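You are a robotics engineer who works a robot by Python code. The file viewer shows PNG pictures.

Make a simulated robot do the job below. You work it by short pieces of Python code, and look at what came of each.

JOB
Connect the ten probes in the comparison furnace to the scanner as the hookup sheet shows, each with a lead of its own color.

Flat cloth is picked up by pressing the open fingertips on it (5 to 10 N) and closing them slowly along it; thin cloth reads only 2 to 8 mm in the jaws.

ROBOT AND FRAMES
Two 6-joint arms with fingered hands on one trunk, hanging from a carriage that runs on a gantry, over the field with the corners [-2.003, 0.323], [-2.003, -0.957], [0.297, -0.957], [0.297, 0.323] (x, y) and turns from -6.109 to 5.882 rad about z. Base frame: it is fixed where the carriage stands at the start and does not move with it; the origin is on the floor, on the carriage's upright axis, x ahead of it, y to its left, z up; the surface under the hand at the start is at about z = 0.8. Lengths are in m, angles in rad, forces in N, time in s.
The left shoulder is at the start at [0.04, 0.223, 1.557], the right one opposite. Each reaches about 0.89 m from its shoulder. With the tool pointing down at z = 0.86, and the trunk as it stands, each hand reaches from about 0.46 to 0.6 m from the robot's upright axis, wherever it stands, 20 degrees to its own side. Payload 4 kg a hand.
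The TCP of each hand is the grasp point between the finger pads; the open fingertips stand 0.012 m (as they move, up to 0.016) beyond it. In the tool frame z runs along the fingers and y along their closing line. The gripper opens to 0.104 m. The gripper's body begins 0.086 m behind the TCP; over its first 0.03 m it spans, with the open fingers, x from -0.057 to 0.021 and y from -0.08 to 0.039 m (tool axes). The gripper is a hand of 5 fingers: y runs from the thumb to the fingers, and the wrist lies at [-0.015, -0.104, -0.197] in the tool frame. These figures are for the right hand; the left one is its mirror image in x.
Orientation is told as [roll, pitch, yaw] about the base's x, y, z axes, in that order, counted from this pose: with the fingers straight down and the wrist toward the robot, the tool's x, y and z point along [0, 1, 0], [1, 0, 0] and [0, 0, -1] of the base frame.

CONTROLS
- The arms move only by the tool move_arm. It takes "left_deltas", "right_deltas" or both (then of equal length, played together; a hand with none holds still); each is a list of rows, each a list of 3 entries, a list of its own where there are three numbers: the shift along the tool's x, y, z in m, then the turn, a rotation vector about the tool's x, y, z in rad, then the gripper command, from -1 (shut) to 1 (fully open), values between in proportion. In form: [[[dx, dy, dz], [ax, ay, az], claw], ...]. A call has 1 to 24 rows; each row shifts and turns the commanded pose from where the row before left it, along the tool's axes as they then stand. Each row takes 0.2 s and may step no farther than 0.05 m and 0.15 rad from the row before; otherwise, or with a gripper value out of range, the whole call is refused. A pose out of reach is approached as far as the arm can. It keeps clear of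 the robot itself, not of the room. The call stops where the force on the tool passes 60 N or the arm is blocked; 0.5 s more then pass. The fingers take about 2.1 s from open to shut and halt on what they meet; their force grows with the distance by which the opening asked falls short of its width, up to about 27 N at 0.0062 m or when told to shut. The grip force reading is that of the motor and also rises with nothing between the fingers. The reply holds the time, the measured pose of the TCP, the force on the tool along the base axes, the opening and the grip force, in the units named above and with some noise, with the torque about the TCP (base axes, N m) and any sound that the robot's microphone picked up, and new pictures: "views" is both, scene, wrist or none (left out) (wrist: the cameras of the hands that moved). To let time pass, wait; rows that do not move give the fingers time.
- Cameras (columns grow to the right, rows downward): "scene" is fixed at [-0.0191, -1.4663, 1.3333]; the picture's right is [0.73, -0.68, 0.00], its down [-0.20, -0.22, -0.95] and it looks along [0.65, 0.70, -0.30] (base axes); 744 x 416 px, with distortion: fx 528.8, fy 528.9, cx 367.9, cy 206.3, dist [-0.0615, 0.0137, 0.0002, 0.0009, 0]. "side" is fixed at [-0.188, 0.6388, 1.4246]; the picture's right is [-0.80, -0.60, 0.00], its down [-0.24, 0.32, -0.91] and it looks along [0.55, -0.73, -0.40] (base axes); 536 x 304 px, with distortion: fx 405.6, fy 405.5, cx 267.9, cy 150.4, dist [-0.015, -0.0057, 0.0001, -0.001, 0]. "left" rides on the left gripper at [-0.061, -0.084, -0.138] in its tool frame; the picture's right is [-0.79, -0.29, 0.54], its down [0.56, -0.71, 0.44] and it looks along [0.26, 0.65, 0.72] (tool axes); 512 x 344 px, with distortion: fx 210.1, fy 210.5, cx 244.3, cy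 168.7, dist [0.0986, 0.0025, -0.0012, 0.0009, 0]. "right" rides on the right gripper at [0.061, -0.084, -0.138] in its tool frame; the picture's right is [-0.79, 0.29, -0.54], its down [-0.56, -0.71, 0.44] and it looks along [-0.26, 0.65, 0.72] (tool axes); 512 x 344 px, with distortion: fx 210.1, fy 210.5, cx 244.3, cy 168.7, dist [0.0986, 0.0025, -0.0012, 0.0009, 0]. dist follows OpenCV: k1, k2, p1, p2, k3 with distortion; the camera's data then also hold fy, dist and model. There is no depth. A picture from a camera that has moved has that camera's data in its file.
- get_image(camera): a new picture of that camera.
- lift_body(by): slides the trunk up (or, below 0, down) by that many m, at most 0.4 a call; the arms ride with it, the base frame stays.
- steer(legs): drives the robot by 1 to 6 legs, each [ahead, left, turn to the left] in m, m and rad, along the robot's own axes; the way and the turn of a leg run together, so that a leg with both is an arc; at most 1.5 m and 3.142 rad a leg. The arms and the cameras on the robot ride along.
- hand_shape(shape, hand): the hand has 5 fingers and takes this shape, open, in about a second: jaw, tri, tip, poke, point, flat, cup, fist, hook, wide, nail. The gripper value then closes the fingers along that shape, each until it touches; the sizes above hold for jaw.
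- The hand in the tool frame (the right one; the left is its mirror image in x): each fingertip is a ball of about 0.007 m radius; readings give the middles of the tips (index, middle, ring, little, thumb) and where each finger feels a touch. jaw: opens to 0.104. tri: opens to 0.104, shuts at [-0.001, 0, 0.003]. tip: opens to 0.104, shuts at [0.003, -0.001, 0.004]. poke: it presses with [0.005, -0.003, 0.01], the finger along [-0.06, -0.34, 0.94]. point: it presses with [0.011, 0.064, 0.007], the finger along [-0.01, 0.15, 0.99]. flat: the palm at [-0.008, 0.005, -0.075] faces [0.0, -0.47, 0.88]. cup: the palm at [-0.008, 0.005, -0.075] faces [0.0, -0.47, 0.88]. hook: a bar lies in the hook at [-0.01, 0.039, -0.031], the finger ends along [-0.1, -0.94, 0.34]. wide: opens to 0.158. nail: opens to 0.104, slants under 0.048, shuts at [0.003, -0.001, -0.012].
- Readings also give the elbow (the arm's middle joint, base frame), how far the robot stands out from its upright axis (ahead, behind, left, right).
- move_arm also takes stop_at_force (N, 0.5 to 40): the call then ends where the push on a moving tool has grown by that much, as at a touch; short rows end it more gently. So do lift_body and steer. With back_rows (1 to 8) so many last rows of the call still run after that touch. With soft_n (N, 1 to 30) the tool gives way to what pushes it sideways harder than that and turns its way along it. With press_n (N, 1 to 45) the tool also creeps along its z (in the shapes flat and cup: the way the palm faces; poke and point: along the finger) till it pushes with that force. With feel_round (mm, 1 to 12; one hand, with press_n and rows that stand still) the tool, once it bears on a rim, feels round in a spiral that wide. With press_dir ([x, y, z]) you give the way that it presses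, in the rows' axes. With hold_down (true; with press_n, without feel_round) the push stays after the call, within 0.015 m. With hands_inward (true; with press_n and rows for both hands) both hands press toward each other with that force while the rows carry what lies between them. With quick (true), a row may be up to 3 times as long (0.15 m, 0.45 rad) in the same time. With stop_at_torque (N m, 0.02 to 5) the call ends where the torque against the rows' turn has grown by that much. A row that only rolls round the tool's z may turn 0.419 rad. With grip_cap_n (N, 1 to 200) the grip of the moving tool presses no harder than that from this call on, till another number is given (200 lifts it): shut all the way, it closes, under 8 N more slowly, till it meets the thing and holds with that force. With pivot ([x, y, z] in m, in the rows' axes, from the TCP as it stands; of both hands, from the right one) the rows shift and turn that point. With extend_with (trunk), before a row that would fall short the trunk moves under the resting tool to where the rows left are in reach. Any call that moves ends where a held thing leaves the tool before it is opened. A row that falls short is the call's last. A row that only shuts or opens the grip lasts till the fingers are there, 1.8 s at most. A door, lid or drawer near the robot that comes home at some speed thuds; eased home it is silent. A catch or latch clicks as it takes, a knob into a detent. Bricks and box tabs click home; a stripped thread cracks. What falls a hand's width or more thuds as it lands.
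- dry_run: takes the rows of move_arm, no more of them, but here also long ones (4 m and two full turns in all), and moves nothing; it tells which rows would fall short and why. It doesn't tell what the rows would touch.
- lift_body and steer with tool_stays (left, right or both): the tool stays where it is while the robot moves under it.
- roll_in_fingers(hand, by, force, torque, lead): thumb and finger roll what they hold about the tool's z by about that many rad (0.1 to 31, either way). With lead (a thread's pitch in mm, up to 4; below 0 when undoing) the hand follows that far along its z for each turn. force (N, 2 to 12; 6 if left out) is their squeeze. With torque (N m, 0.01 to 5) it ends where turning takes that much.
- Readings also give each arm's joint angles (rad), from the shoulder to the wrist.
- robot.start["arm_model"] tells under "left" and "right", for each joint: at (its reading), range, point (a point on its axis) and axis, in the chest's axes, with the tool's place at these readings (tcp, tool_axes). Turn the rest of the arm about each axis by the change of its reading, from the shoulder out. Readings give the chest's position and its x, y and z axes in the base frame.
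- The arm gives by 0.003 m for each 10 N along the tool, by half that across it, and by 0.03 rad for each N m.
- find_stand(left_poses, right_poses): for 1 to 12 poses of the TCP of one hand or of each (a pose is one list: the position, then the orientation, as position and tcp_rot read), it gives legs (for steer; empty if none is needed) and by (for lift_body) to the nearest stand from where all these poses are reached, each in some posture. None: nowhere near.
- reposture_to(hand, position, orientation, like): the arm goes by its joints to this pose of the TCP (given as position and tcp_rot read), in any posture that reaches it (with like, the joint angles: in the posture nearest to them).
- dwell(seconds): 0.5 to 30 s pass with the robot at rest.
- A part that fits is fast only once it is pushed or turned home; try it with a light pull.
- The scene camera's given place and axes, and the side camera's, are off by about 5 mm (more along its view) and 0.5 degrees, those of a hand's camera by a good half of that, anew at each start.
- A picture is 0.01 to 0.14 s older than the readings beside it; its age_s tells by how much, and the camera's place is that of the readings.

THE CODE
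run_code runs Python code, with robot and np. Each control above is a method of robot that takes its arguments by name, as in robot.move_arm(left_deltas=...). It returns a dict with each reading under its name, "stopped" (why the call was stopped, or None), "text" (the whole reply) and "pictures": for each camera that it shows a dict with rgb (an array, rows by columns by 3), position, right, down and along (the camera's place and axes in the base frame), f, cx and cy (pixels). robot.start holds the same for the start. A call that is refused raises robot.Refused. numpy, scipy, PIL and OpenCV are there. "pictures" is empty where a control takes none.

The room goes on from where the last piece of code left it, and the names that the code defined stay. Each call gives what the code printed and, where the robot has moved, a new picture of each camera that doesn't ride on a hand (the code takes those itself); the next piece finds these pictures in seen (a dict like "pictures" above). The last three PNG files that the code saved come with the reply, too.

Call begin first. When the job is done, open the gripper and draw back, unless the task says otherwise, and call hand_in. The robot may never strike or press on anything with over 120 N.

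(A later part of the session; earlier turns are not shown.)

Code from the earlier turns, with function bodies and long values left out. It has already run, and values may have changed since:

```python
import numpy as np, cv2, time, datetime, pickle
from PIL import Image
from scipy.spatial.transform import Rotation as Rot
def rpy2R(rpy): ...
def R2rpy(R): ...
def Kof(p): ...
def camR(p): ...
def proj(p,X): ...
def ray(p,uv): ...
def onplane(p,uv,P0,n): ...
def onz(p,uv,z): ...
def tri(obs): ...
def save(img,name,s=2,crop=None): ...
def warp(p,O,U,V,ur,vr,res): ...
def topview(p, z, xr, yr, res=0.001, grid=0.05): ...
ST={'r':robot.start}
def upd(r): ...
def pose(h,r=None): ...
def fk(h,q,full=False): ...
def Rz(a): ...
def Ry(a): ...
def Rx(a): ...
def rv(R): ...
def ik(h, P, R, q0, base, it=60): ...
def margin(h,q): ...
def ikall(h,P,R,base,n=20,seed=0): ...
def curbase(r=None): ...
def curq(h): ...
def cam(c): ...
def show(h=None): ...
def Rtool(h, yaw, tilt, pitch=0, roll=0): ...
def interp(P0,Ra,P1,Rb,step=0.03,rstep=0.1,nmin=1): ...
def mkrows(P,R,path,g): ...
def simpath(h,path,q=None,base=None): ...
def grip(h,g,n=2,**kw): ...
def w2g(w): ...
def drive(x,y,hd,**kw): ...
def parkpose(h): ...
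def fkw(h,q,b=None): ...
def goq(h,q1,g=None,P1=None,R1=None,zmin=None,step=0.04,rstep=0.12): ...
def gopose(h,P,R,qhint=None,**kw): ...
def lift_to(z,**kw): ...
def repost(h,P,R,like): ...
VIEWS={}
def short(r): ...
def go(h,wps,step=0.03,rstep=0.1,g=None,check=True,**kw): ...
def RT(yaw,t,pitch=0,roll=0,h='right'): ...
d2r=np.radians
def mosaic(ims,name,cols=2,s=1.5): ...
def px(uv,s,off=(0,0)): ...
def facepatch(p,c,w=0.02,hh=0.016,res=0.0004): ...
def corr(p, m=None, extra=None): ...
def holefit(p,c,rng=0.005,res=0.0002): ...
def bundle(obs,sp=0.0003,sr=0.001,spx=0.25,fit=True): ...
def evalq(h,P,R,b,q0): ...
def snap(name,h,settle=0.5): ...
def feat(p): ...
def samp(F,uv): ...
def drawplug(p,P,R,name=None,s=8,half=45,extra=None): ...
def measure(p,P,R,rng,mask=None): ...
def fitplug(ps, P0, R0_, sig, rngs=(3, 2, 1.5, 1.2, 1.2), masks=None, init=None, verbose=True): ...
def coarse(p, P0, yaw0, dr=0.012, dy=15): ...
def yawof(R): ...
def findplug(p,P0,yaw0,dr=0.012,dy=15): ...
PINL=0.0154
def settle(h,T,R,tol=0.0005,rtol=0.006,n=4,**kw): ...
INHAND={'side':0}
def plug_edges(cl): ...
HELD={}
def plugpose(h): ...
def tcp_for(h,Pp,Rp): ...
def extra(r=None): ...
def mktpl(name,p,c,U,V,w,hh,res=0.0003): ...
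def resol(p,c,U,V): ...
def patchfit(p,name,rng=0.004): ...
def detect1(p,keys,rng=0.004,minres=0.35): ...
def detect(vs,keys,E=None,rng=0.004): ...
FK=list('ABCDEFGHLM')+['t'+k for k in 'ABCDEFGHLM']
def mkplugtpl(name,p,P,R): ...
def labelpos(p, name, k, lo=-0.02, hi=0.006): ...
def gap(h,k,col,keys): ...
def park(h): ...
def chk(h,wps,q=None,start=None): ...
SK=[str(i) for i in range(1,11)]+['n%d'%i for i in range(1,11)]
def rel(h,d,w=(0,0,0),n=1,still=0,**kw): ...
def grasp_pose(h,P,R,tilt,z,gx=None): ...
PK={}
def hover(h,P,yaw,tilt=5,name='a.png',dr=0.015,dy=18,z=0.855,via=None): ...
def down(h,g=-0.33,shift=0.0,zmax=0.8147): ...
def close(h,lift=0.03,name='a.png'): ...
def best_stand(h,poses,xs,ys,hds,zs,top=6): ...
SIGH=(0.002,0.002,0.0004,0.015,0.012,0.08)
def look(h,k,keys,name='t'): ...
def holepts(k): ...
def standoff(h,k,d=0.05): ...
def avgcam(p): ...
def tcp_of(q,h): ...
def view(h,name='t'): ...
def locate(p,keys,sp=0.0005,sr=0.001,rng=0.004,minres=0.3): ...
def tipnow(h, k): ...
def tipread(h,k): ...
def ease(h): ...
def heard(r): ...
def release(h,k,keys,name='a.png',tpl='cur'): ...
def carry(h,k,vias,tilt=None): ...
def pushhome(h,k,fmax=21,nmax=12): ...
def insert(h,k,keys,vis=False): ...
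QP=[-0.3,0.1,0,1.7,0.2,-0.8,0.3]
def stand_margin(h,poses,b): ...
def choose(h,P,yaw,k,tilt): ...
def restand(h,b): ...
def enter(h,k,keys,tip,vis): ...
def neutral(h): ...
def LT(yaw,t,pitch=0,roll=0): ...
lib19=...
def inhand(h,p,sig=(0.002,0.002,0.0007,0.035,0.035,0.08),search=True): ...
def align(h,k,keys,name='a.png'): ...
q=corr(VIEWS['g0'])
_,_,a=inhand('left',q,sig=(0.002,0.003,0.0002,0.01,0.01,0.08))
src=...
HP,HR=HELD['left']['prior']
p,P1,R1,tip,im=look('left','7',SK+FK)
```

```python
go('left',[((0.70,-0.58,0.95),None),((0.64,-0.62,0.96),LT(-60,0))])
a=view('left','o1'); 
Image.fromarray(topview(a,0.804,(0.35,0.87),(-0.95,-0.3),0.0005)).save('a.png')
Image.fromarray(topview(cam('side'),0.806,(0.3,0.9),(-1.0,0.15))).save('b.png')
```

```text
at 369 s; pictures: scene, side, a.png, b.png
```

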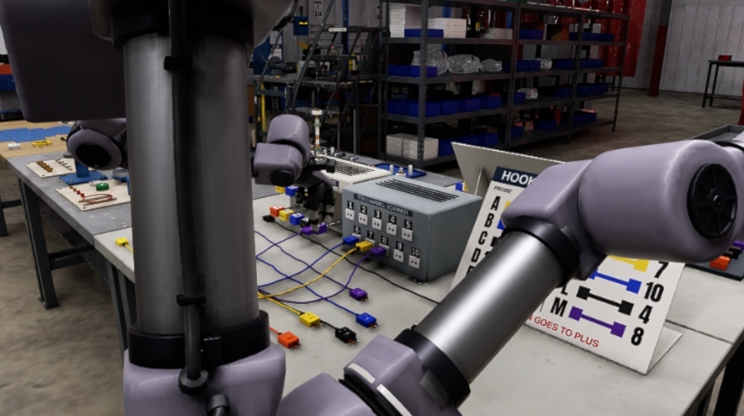

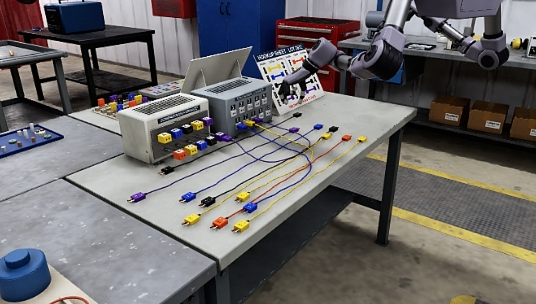

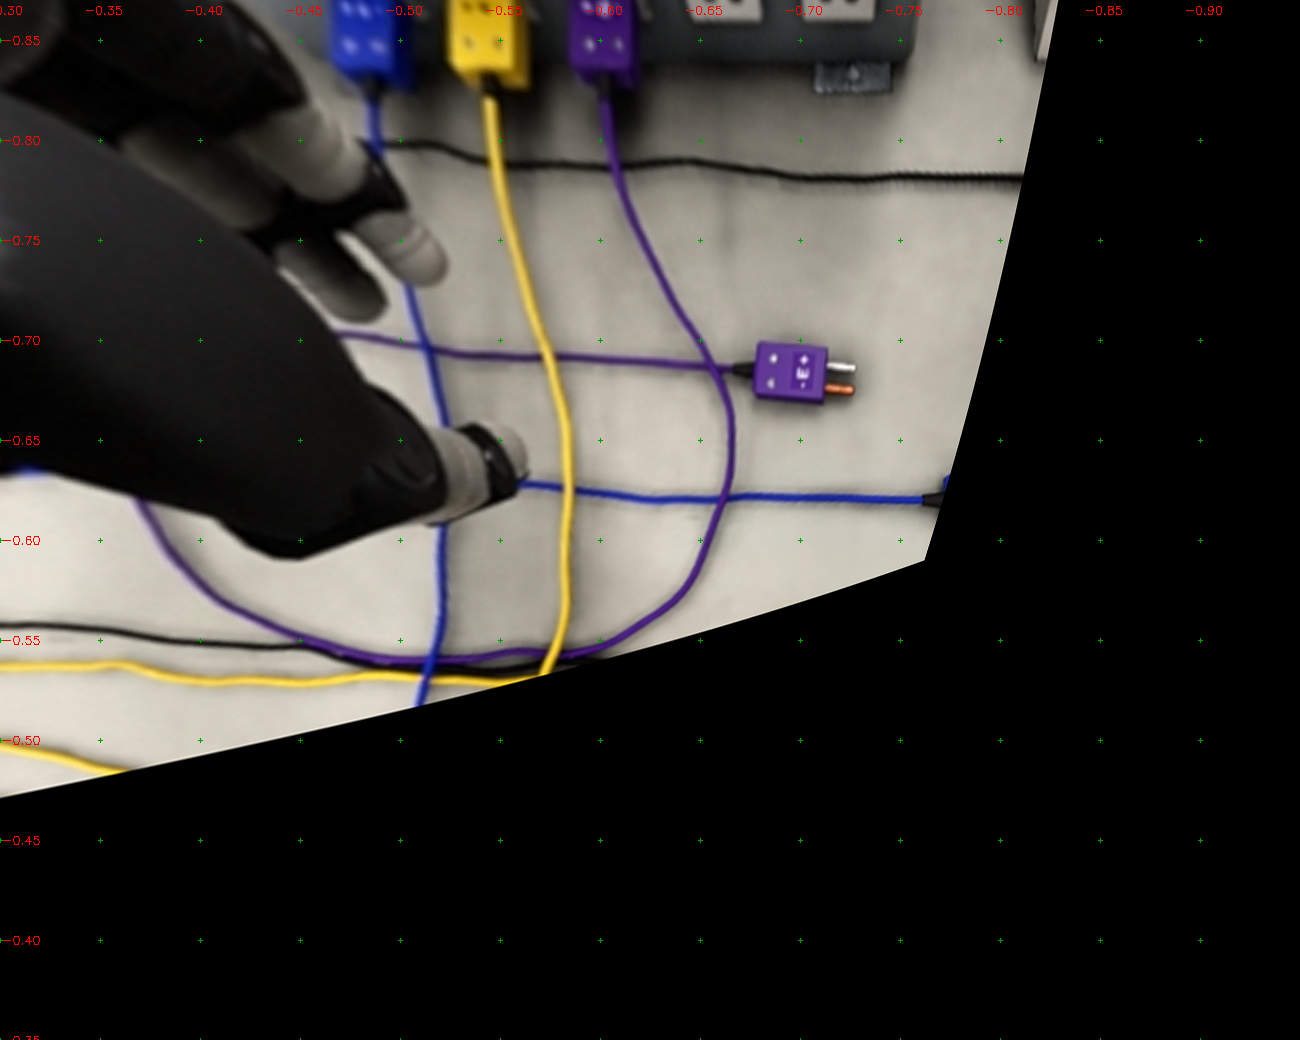

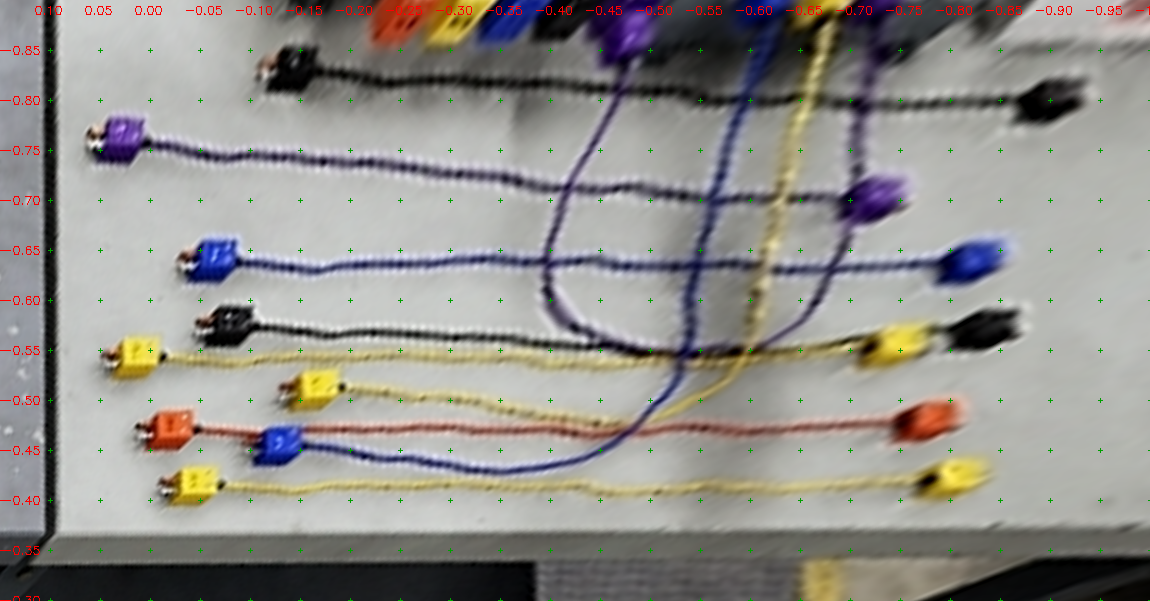

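```python
neutral('left')
b=choose('left',(0.553,-0.81),-90,None,7); restand('left',b)
Pp,Rp=hover('left',(0.556,-0.828),-90,tilt=7); show('left')
```

```text
now 0.30 best (np.float64(0.4859684843370991), (0.08, -0.953, -0.4, 1.4))
fit d mm [-1.82  0.56 -0.  ] deg [ 0.   0.  -2.7] med px 0.37 inl 0.75
plug [ 0.5537 -0.8212  0.8063] yaw -92.7 score 0.60
left P [0.5572, -0.7936, 0.8539] rpy [-0.122, -0.002, -0.006] F [1.2, 0.0, 0.7] w 0.0489 gf 0.1 q [-0.564, -0.021, 0.0, 1.983, -0.173, -0.778, 0.457]
base [ 0.1844 -0.9533 -0.354   1.4213] t 373.2
at 373 s; pictures: scene, side, a.png
```

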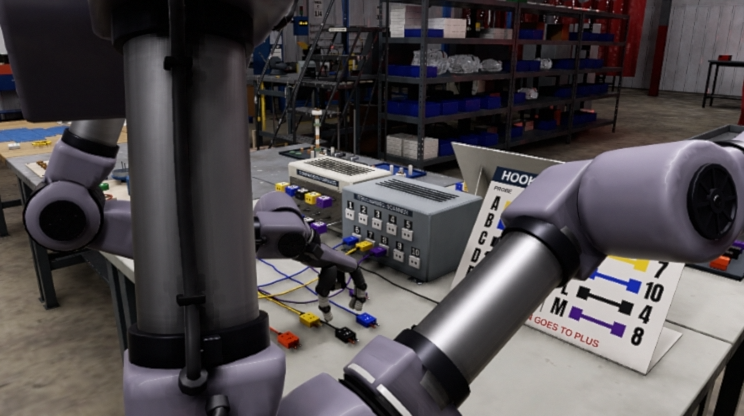

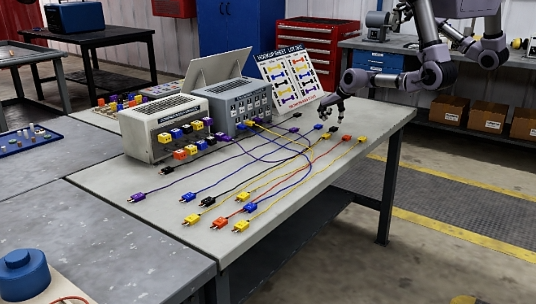

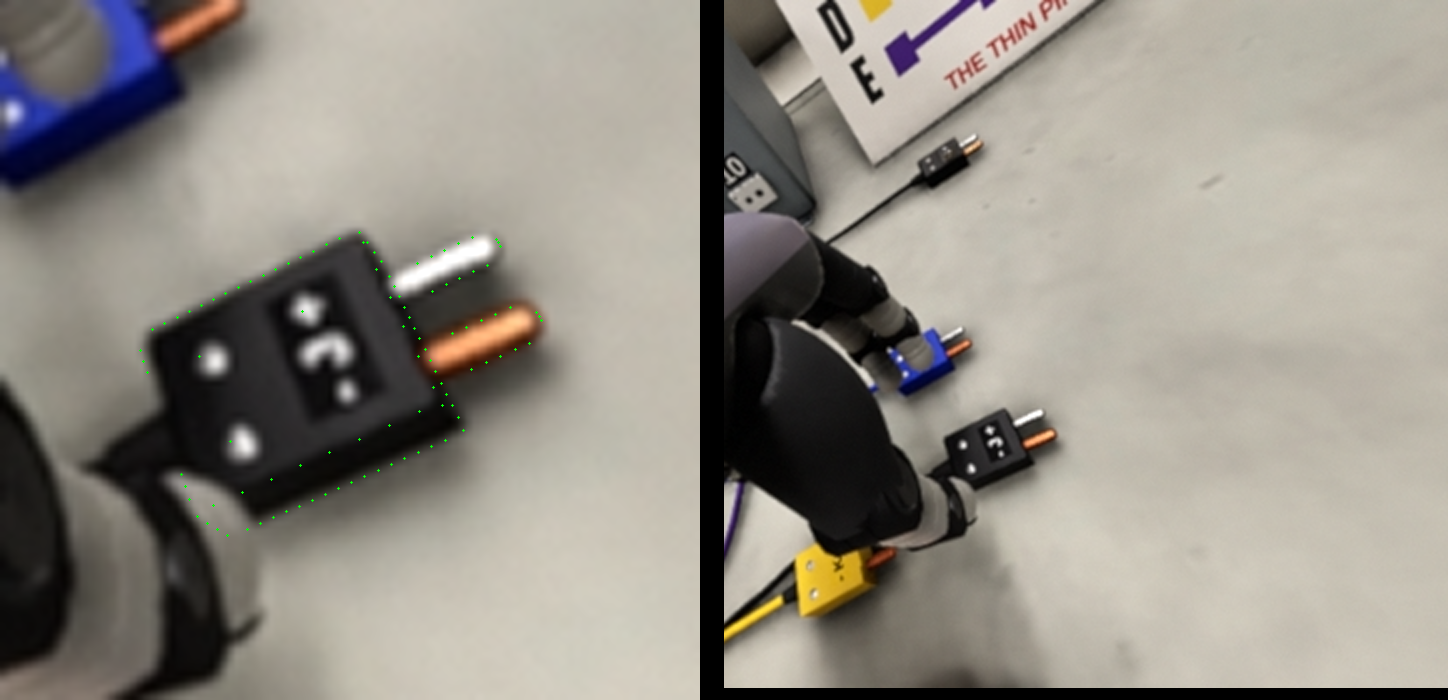

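```python
down('left'); close('left',name='b.png')
r=go('left',[((0.56,-0.76,0.91),LT(-85,7)),((0.61,-0.66,0.97),LT(-45,7))],step=0.015,rstep=0.08)
upd(robot.dwell(seconds=0.6)); print(ST['r']['left_mean force'])
save(cam('side'),'a.png',3,(110,60,400,250))
```

```text
fit d mm [-1.23  0.46 -0.  ] deg [-0.  0. -2.] med px 0.40 inl 0.55
plug [ 0.5535 -0.8199  0.8063] yaw -91.7 score 0.48
STOPPED: stopped in row 8 (left hand): the force on the tool changed by as much as was asked; the commanded pose now lies on the row's line, as far along as the tool got
down z 0.8131 F [-0.71, -0.52, 1.41] touch [None, [0.0137, 0.0219, 0.0116], None, None, None]
fit d mm [-0.81 -0.1  -0.  ] deg [-0.   0.   0.7] med px 0.44 inl 0.53
plug [ 0.5537 -0.8201  0.8063] yaw -94.0 score 0.31
plug in tool [-19.2  -2.5   9.2]
closed w 0.0153 gf 27.5 z 0.8133 F [-0.48, 0.0, 2.13] touch [[-0.0072, 0.0112, 0.0042], [0.0101, 0.0111, 0.0041], None, None, [0.0013, -0.0151, 0.0034]]
fit d mm [-0.28 -1.22 -0.01] deg [0.  0.  1.9] med px 0.42 inl 0.56
tips in tool mm [-34.1   -1.51  11.18] copper a* 30
Traceback (most recent call last):
  File "code69", line 2, in <module>
    down('left'); close('left',name='b.png')
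                  ~~~~~^^^^^^^^^^^^^^^^^^^^^
Exception: odd width
at 381 s; pictures: scene, side, b.png
```

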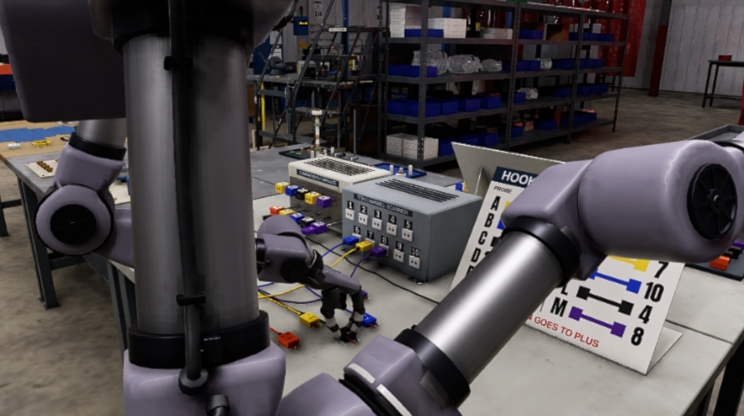

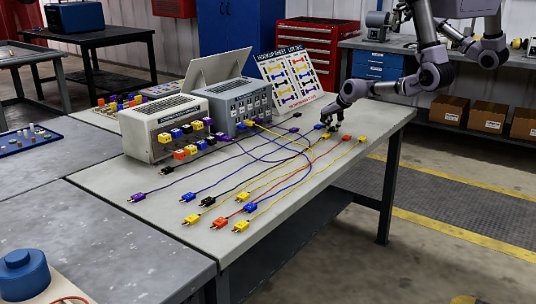

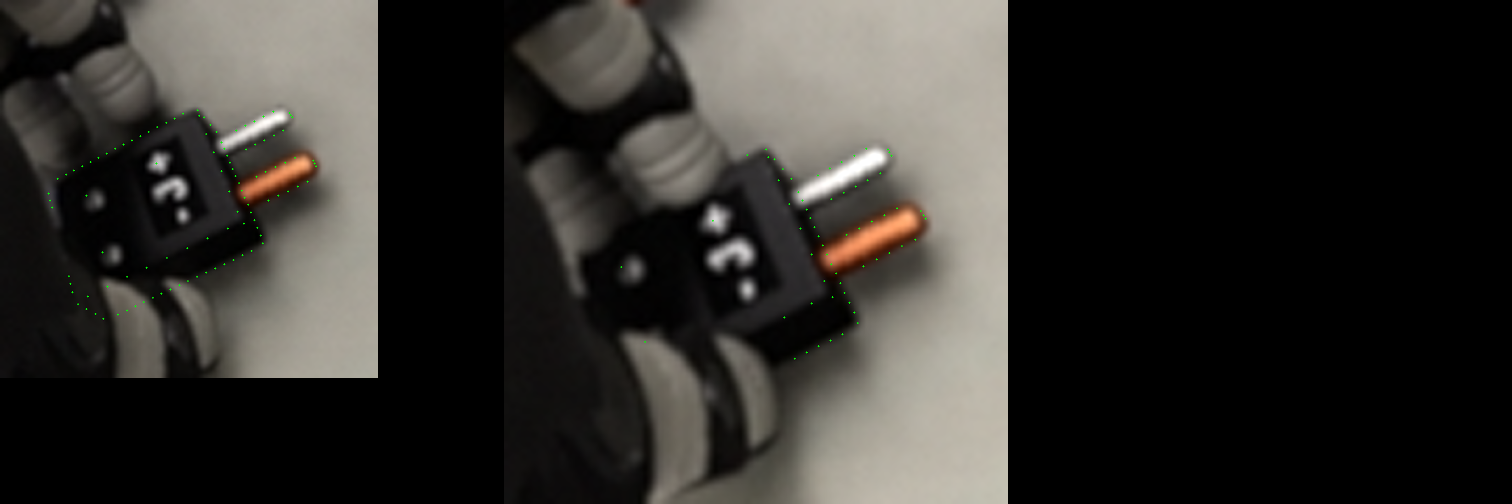

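```python
src=open('lib19.py').read().replace("HP[1]-=(HP+HR@cb)[1]","HP[1]-=(HP+HR@cb)[1]-HELD[h].get('yc',0)"); open('lib19.py','w').write(src); exec(src)
lib20=r'''
def close(h,lift=0.03,name='a.png'):
    Pp,Rp,tilt=PK[h]
    grip(h,-1,3,grip_cap_n=200); p=view(h,'g0'); P,R=p['tcp']; r=ST['r']; t=r.get(h+'_touch')
    print('closed w',r[h+'_grip_width'],'gf',r[h+'_grip_force'],'z %.4f'%P[2],'F',r[h+'_mean force'],'touch',t)
    if t is None or t[0] is None or t[1] is None or t[4] is None or not(0.022<(t[0][1]+t[1][1])/2-t[4][1]<0.029): save(p,name); raise Exception('odd grip')
    P=P.copy(); P[2]=0.25*(P[2]+PK['z'])/2+0.75*(0.8+0.012*np.cos(d2r(tilt))+0.014*np.sin(d2r(tilt))-0.0004)
    HELD[h]={'prior':(R.T@(Pp-P),R.T@Rp),'yc':((t[0][1]+t[1][1])/2+t[4][1])/2}
    _,_,a=inhand(h,p,sig=(0.002,0.003,0.0002,0.01,0.01,0.08)); HELD[h]['prior']=HELD[h]['est']
    rel(h,[0,0,lift],n=max(2,int(lift/0.006))); p=view(h,'g1'); _,_,b=inhand(h,p,SIGH); print('F',ST['r'][h+'_mean force'],'w',ST['r'][h+'_grip_width'])
    mosaic([cv2.resize(PK['im'][0],(720,720))]+[a,b],name,3,0.7)
'''
open('lib20.py','w').write(lib20); exec(lib20)
close('left',name='b.png')
r=go('left',[((0.56,-0.76,0.91),LT(-85,7)),((0.61,-0.66,0.97),LT(-45,7))],step=0.015,rstep=0.08)
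upd(robot.dwell(seconds=0.6)); print(ST['r']['left_mean force'])
save(cam('side'),'a.png',3,(110,60,400,250))
```

```text
closed w 0.0157 gf 27.1 z 0.8132 F [-0.58, -0.08, 1.04] touch [[-0.007, 0.0112, 0.0045], [0.0098, 0.0109, 0.0045], None, None, [0.0005, -0.015, 0.0029]]
fit d mm [-0.55  0.84 -0.  ] deg [-0.   0.1  0.8] med px 0.34 inl 0.63
tips in tool mm [-33.88  -2.02  11.13] copper a* 28
fit d mm [ 0.35  0.9  -0.01] deg [0.1 0.2 1.8] med px 0.25 inl 0.66
tips in tool mm [-34.24  -0.96  11.31] copper a* 26
F [-0.07, 0.14, -0.05] w 0.0156
[0.11, 0.39, -0.36]
at 388 s; pictures: scene, side, b.png, a.png
```

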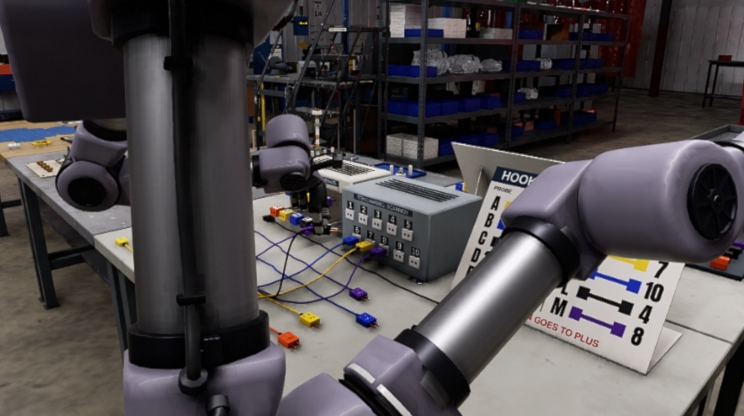

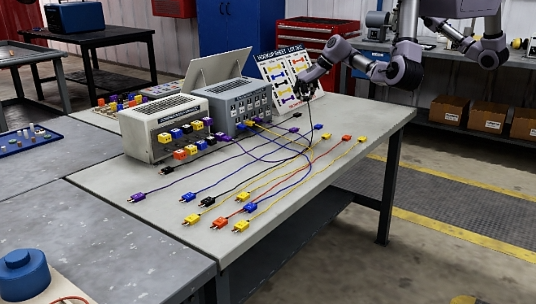

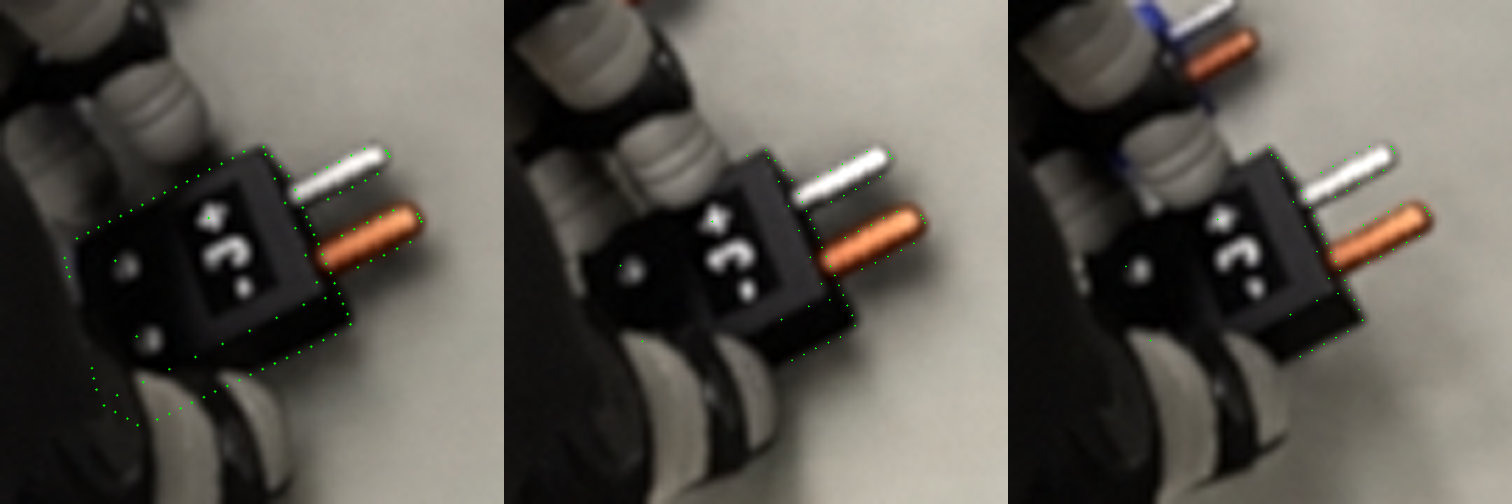

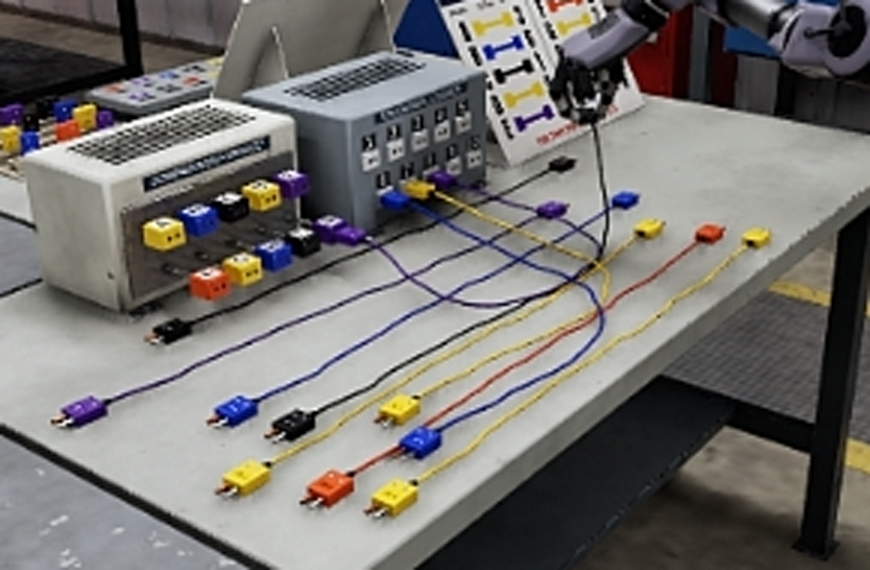

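```python
T,R=standoff('left','1',0.055); V=[((0.69,-0.54,0.96),LT(-8,7))]; chk('left',V+[(T,R)])
carry('left','1',V); tip=align('left','1',SK+FK)
save(cam('side'),'b.png',3,(110,60,400,250))
```

```text
[ 0.69 -0.54  0.96] [-0.27  0.68  1.85  0.01 -1.67  1.98] err 0.0000 marg 0.32 j6 1.44
[ 0.7425 -0.4927  0.9114] [-0.03  0.61  1.42 -0.03 -1.51  1.95] err 0.0000 marg 0.36 j6 1.51
locate ['1', '2', 'n1', 'n2', 'n6', 'n7', 'tC', 'tD', 'tE', 'tG', 'tH', 'tL', 'tM'] shift [ 0.6  0.  -1.1] res 0.17
fit d mm [ 0.25  0.61 -0.03] deg [0.1 0.1 1.3] med px 0.20 inl 0.74
tips in tool mm [-34.14  -1.52  11.26] copper a* 19
tip-hole mm [-55.86   0.62   0.15] deg [ 0.4  0.  -0.5] F [0.17, -0.06, 0.13]
locate ['tC', 'tD', 'tE', 'tG', 'tH', 'tL', 'tM'] shift [-0.2  0.1 -0.2] res 0.1
fit d mm [ 0.12  0.7  -0.06] deg [0. 0. 1.] med px 0.24 inl 0.71
tips in tool mm [-34.03  -1.59  11.2 ] copper a* 20
tip-hole mm [-30.72  -0.17   0.08] deg [ 0.4 -0.1 -0.8] F [0.01, -0.11, -0.66]
at 393 s; pictures: scene, side, a.png, b.png
```

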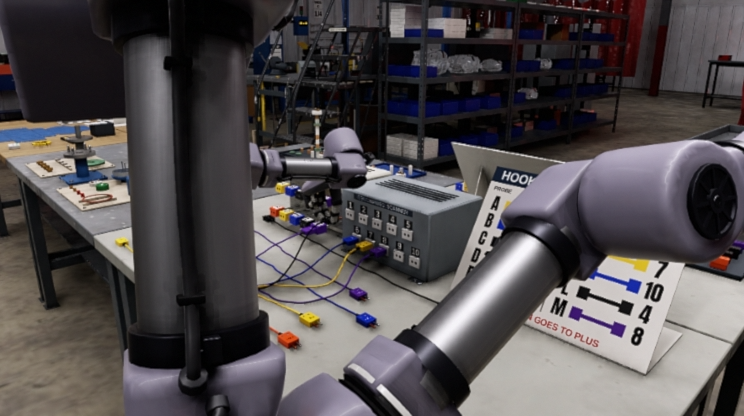

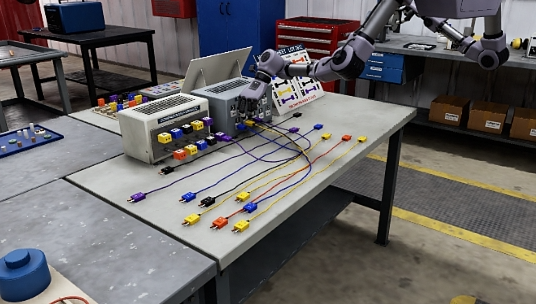

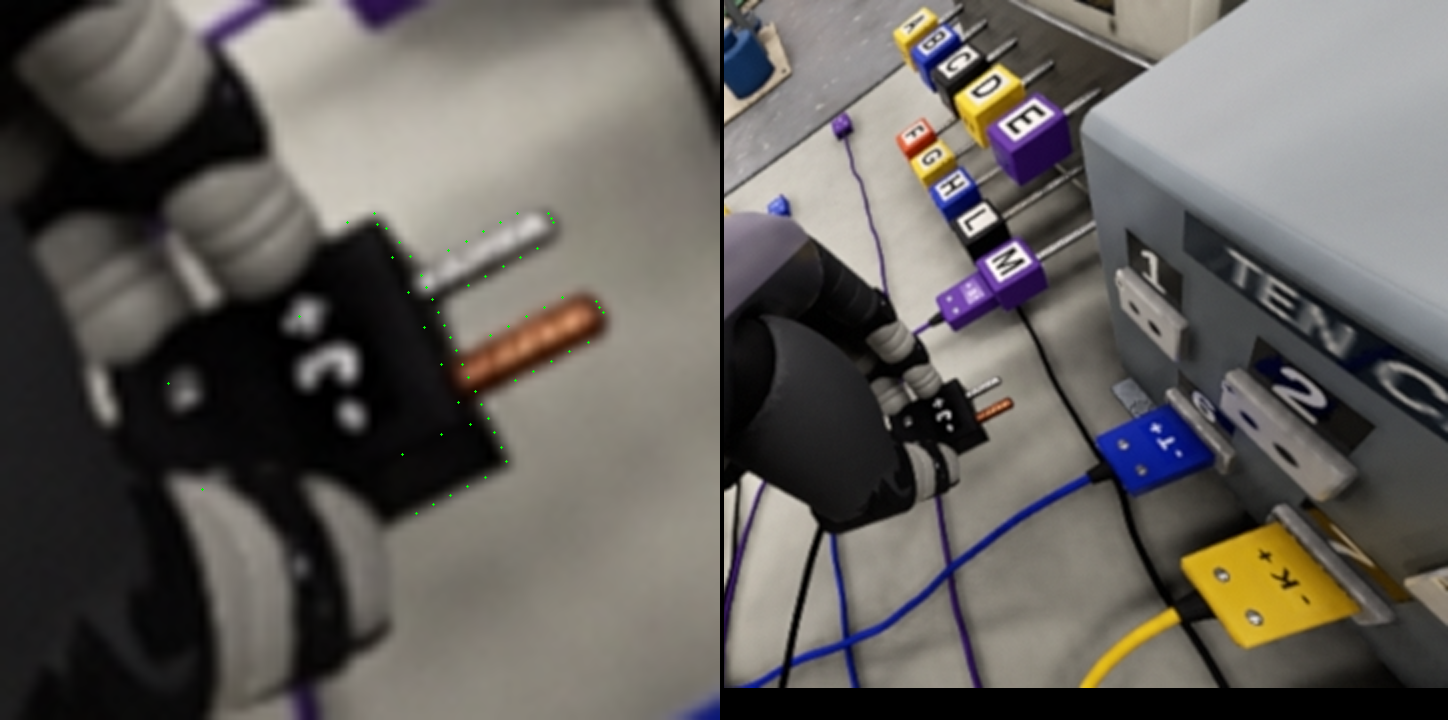

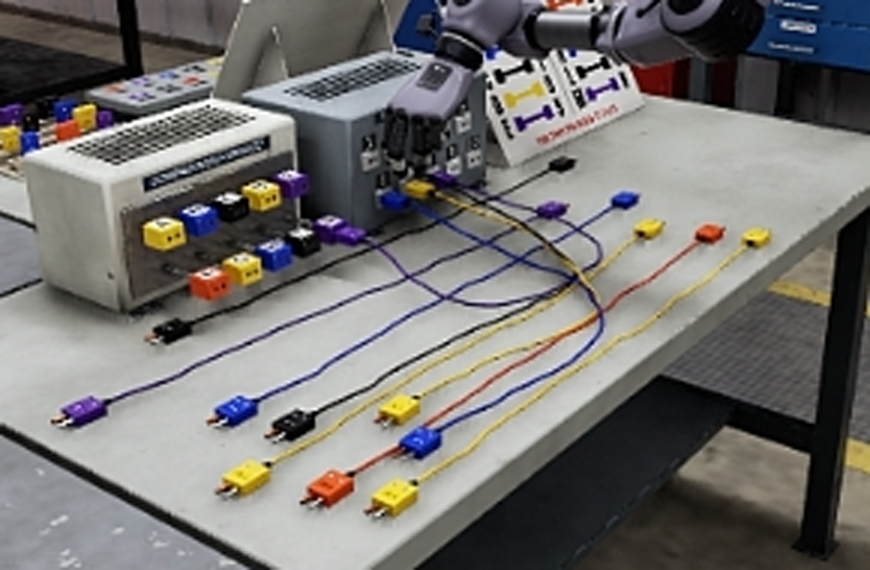

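```python
enter('left','1',SK+FK,tip,False); pushhome('left','1'); release('left','1',SK+FK)
```

```text
tip(read) mm [-3.4 -0.4 -0.5] F [0.29, 0.16, -0.6] T [0.01, -0.01, 0.02] w 0.0158
  tip(read) mm [ 5.   0.6 -0.5] F [-3.32, -0.47, 1.0] T [0.01, -0.02, 0.0] w 0.0152
  push [ 6.4  1.7 -0.1] F [-3.  -0.4  0.6] 
  push [ 9.8  0.3 -0.2] F [-5.4 -0.1  0.9] 
  push [11.2  2.   0.6] F [-8.6  0.1  1.5] 
  push [13.   1.3  0.3] F [-11.6   0.9   1.1] 
  push [15.2  1.1  2.3] F [-10.6  -0.3  -0.6] snap
  push [15.4  0.   0.6] F [-12.6  -1.    1.5] 
  eased F [-3.64, 0.86, -2.36]
locate ['2', 'n1', 'n2', 'n6', 'n7', 'tC', 'tD', 'tE', 'tG', 'tH', 'tL', 'tM'] shift [-0.1  0.9  0.1] res 0.13
AFTER RELEASE 1 gap 0.0 side -0.0 sc 0.96
at 414 s; pictures: scene, side, a.png
```

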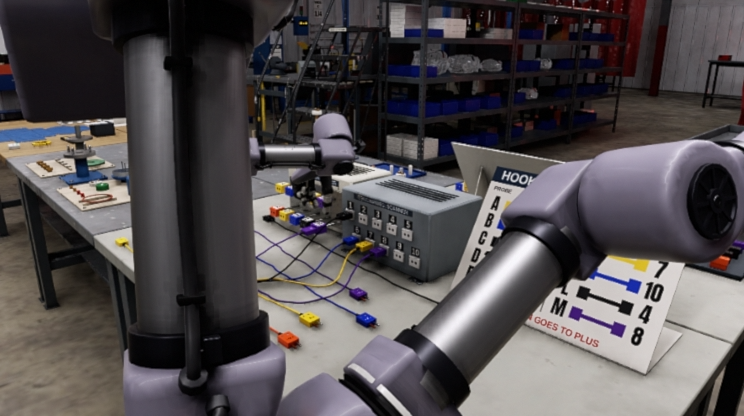

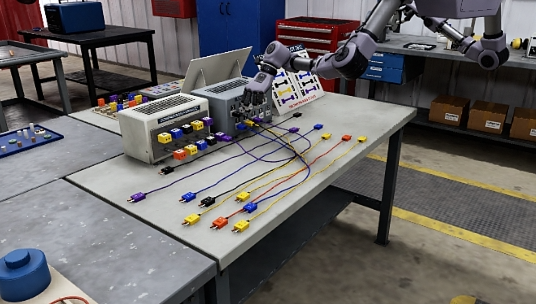

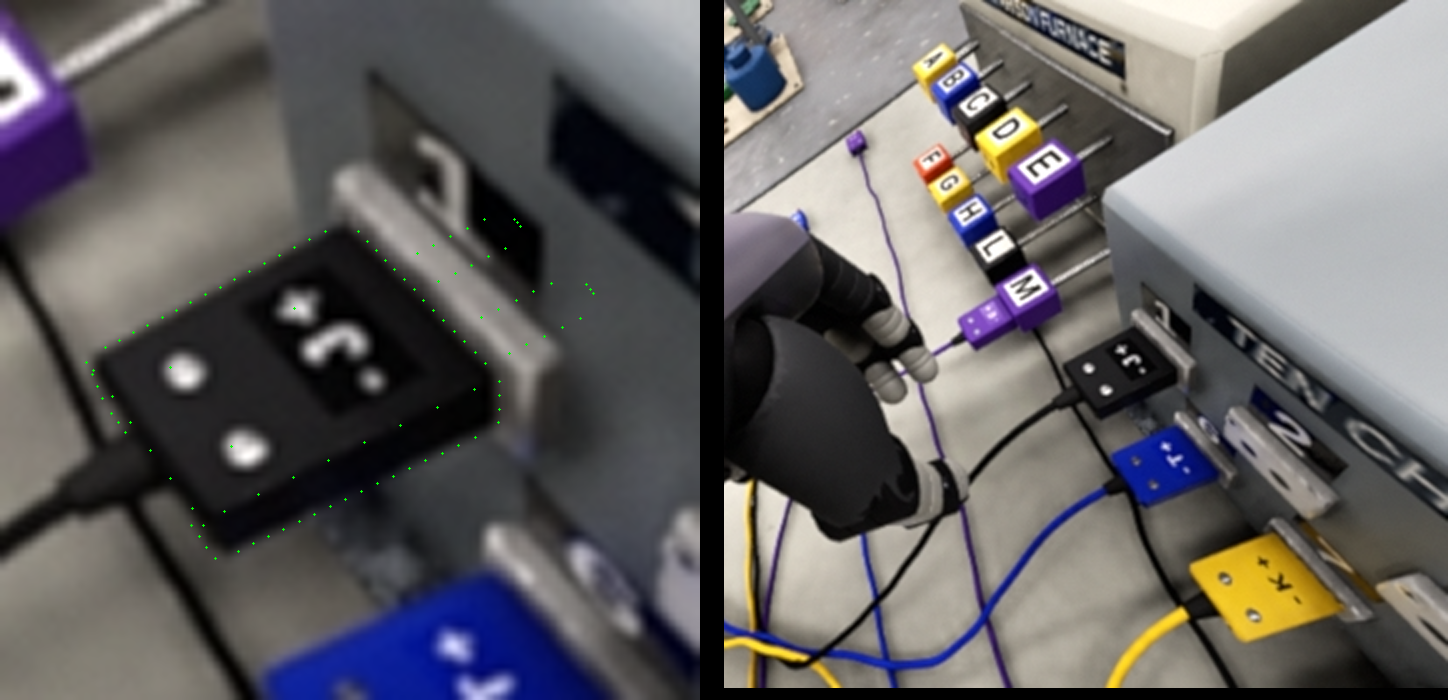

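```python
neutral('left')
b=choose('left',(0.683,-0.695),-92,None,7); restand('left',b)
Pp,Rp=hover('left',(0.683,-0.713),-92,tilt=7,z=0.86); show('left')
```

```text
now 0.40 best (np.float64(0.6597205553301), (0.12, -0.953, -0.25, 1.36))
fit d mm [ 0.33 -0.32 -0.  ] deg [ 0.   0.  -0.2] med px 0.25 inl 0.75
plug [ 0.6806 -0.7122  0.8063] yaw -95.2 score 0.69
left P [0.6876, -0.6761, 0.8561] rpy [-0.129, 0.004, -0.037] F [0.3, 0.1, 0.2] w 0.0459 gf 0.1 q [-0.36, 0.499, 0.0, 1.742, 0.264, -0.733, 0.559]
base [ 0.1844 -0.9533 -0.354   1.421 ] t 419.1
at 419 s; pictures: scene, side, a.png
```

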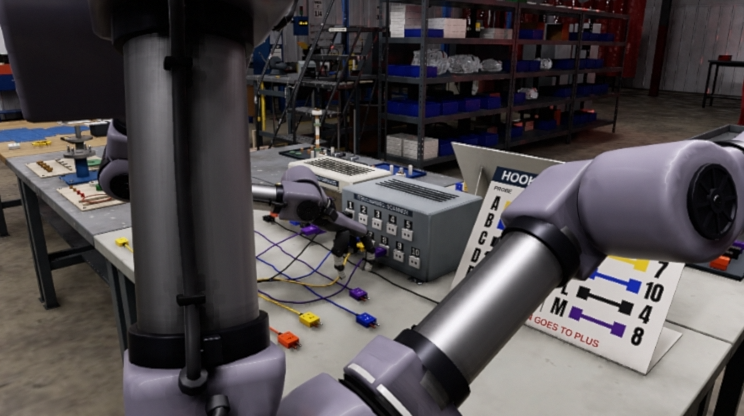

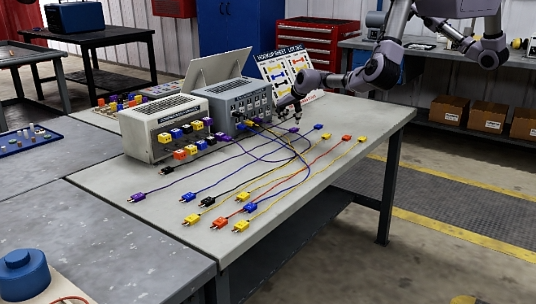

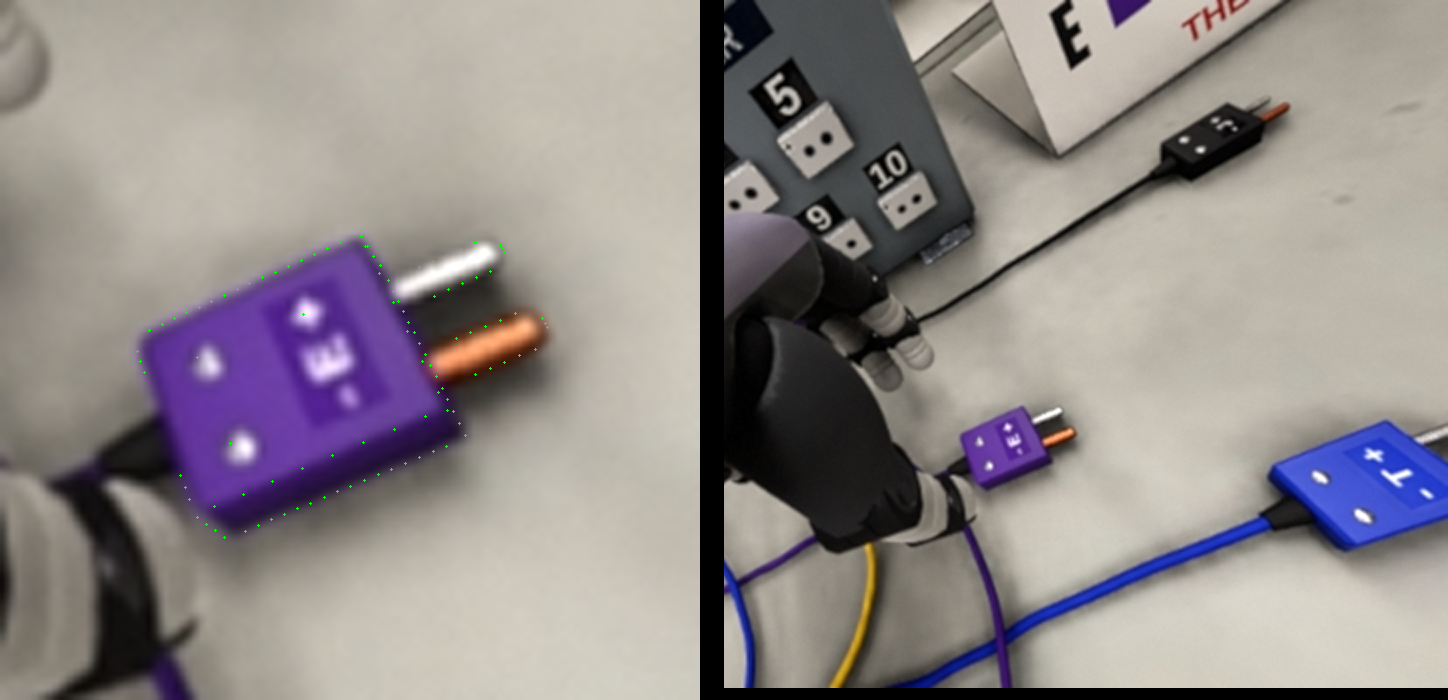

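```python
down('left'); close('left',lift=0.004,name='b.png')
P,R=pose('left'); go('left',((0.69,-0.795,P[2]),R),step=0.008,stop_at_force=5)
rel('left',[0,0,-0.008],n=8,stop_at_force=3); grip('left',-0.3,3); rel('left',[0,0.01,0.045],n=4)
p=view('left'); PURP,Rp=findplug(p,(0.688,-0.815),d2r(-95)); drawplug(p,PURP,Rp,'a.png')
Image.fromarray(topview(cam('side'),0.806,(0.3,0.9),(-1.0,0.15))).save('b.png')
```

```text
fit d mm [-0.06 -0.28 -0.  ] deg [-0.   0.  -1.7] med px 0.38 inl 0.64
plug [ 0.6818 -0.7122  0.8063] yaw -93.9 score 0.54
STOPPED: stopped in row 8 (left hand): the force on the tool changed by as much as was asked; the commanded pose now lies on the row's line, as far along as the tool got
down z 0.8124 F [-0.73, -0.26, 2.02] touch [None, [0.0138, 0.0213, 0.0123], None, None, None]
fit d mm [ 0.26 -0.8  -0.  ] deg [-0.   0.   1.8] med px 0.21 inl 0.64
plug [ 0.6806 -0.7113  0.8063] yaw -95.1 score 0.53
plug in tool [-17.9  -1.    8.3]
closed w 0.0199 gf 26.8 z 0.8114 F [0.25, -0.45, 0.52] touch [[-0.0073, 0.0127, 0.0042], [0.0102, 0.0131, 0.0029], None, None, [-0.0003, -0.0117, 0.0021]]
fit d mm [-0.23  0.34  0.01] deg [0.  0.1 0.1] med px 0.26 inl 0.65
tips in tool mm [-32.56   0.36  10.63] copper a* 31
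fit d mm [ 0.17  0.12 -0.02] deg [0.  0.1 0.9] med px 0.37 inl 0.68
tips in tool mm [-32.72   0.67  10.71] copper a* 33
F [0.0, -0.32, -0.16] w 0.0199
STOPPED: stopped in row 7 (left hand): the force on the tool changed by as much as was asked; the commanded pose now lies on the row's line, as far along as the tool got
fit d mm [-0.16 -0.95 -0.  ] deg [ 0.   0.  -1.2] med px 0.28 inl 0.75
plug [ 0.6876 -0.8138  0.8063] yaw -93.2 score 0.56
at 438 s; pictures: scene, side, a.png, b.png
```

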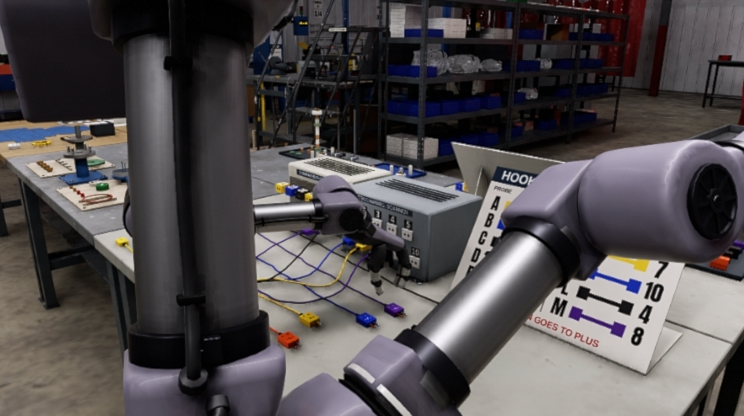

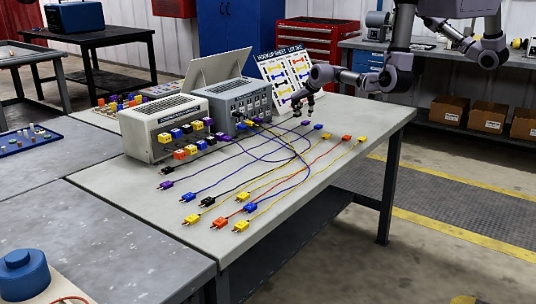

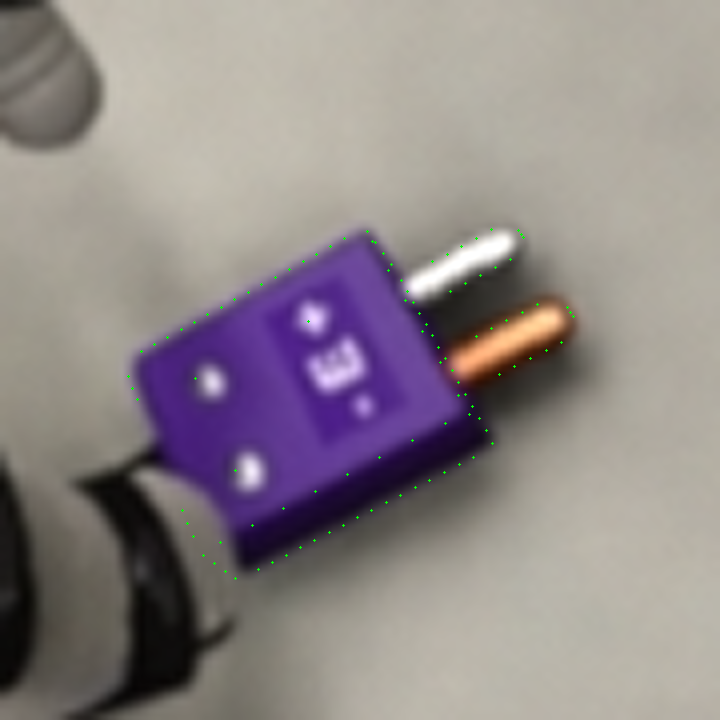

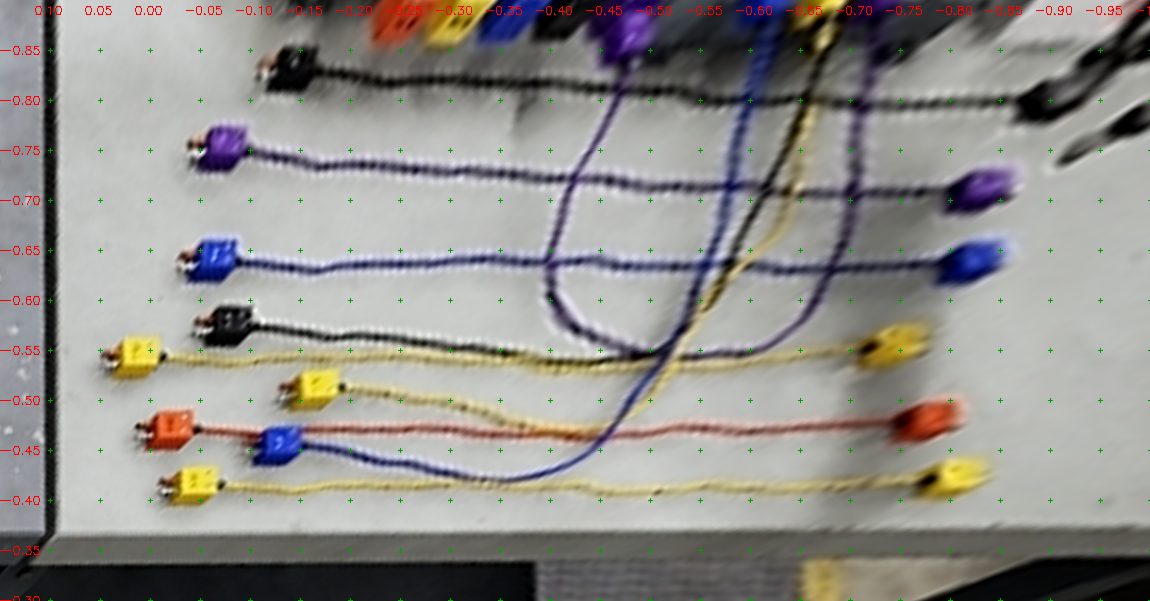

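```python
go('left',[((0.68,-0.78,0.93),None),((0.66,-0.70,1.02),LT(-60,7))]); park('left')
poses=[((0.82,-0.133,0.812),LT(-92,10),QP),((0.80,-0.08,0.90),LT(-92,10),QP),((0.68,-0.19,0.815),LT(-75,10),QP)]
best_stand('left',poses,[0.16,0.2,0.24],[-0.5,-0.4,-0.3],[0,-0.2],[1.40,1.42])
show()
```

```text
(np.float64(0.47239105536864284), (0.24, -0.5, -0.2, 1.4), array([0.47, 0.56, 0.48]))
(np.float64(0.4257547843218463), (0.2, -0.4, -0.2, 1.4), array([0.43, 0.68, 0.44]))
(np.float64(0.4209580060227698), (0.24, -0.4, -0.2, 1.4), array([0.55, 0.71, 0.42]))
(np.float64(0.4200501028531443), (0.24, -0.4, -0.2, 1.42), array([0.49, 0.67, 0.42]))
(np.float64(0.4073601289931684), (0.24, -0.5, -0.2, 1.42), array([0.41, 0.54, 0.42]))
(np.float64(0.3577123807175721), (0.2, -0.4, -0.2, 1.42), array([0.36, 0.64, 0.44]))
left P [0.7697, -0.8071, 1.2084] rpy [0.36, -0.748, -0.812] F [0.0, 0.4, 0.3] w 0.0361 gf 0.2 q [-0.281, 0.778, 0.0, 2.314, 0.045, -0.531, 0.442]
right P [0.5583, -1.4031, 1.2071] rpy [0.337, -0.914, -0.55] F [0.7, -0.2, 0.8] w 0.0381 gf 0.0 q [-0.192, 0.307, 0.0, 2.304, 0.014, -0.513, 0.492]
base [ 0.1844 -0.9533 -0.354   1.421 ] t 443.1
at 443 s; pictures: scene, side
```

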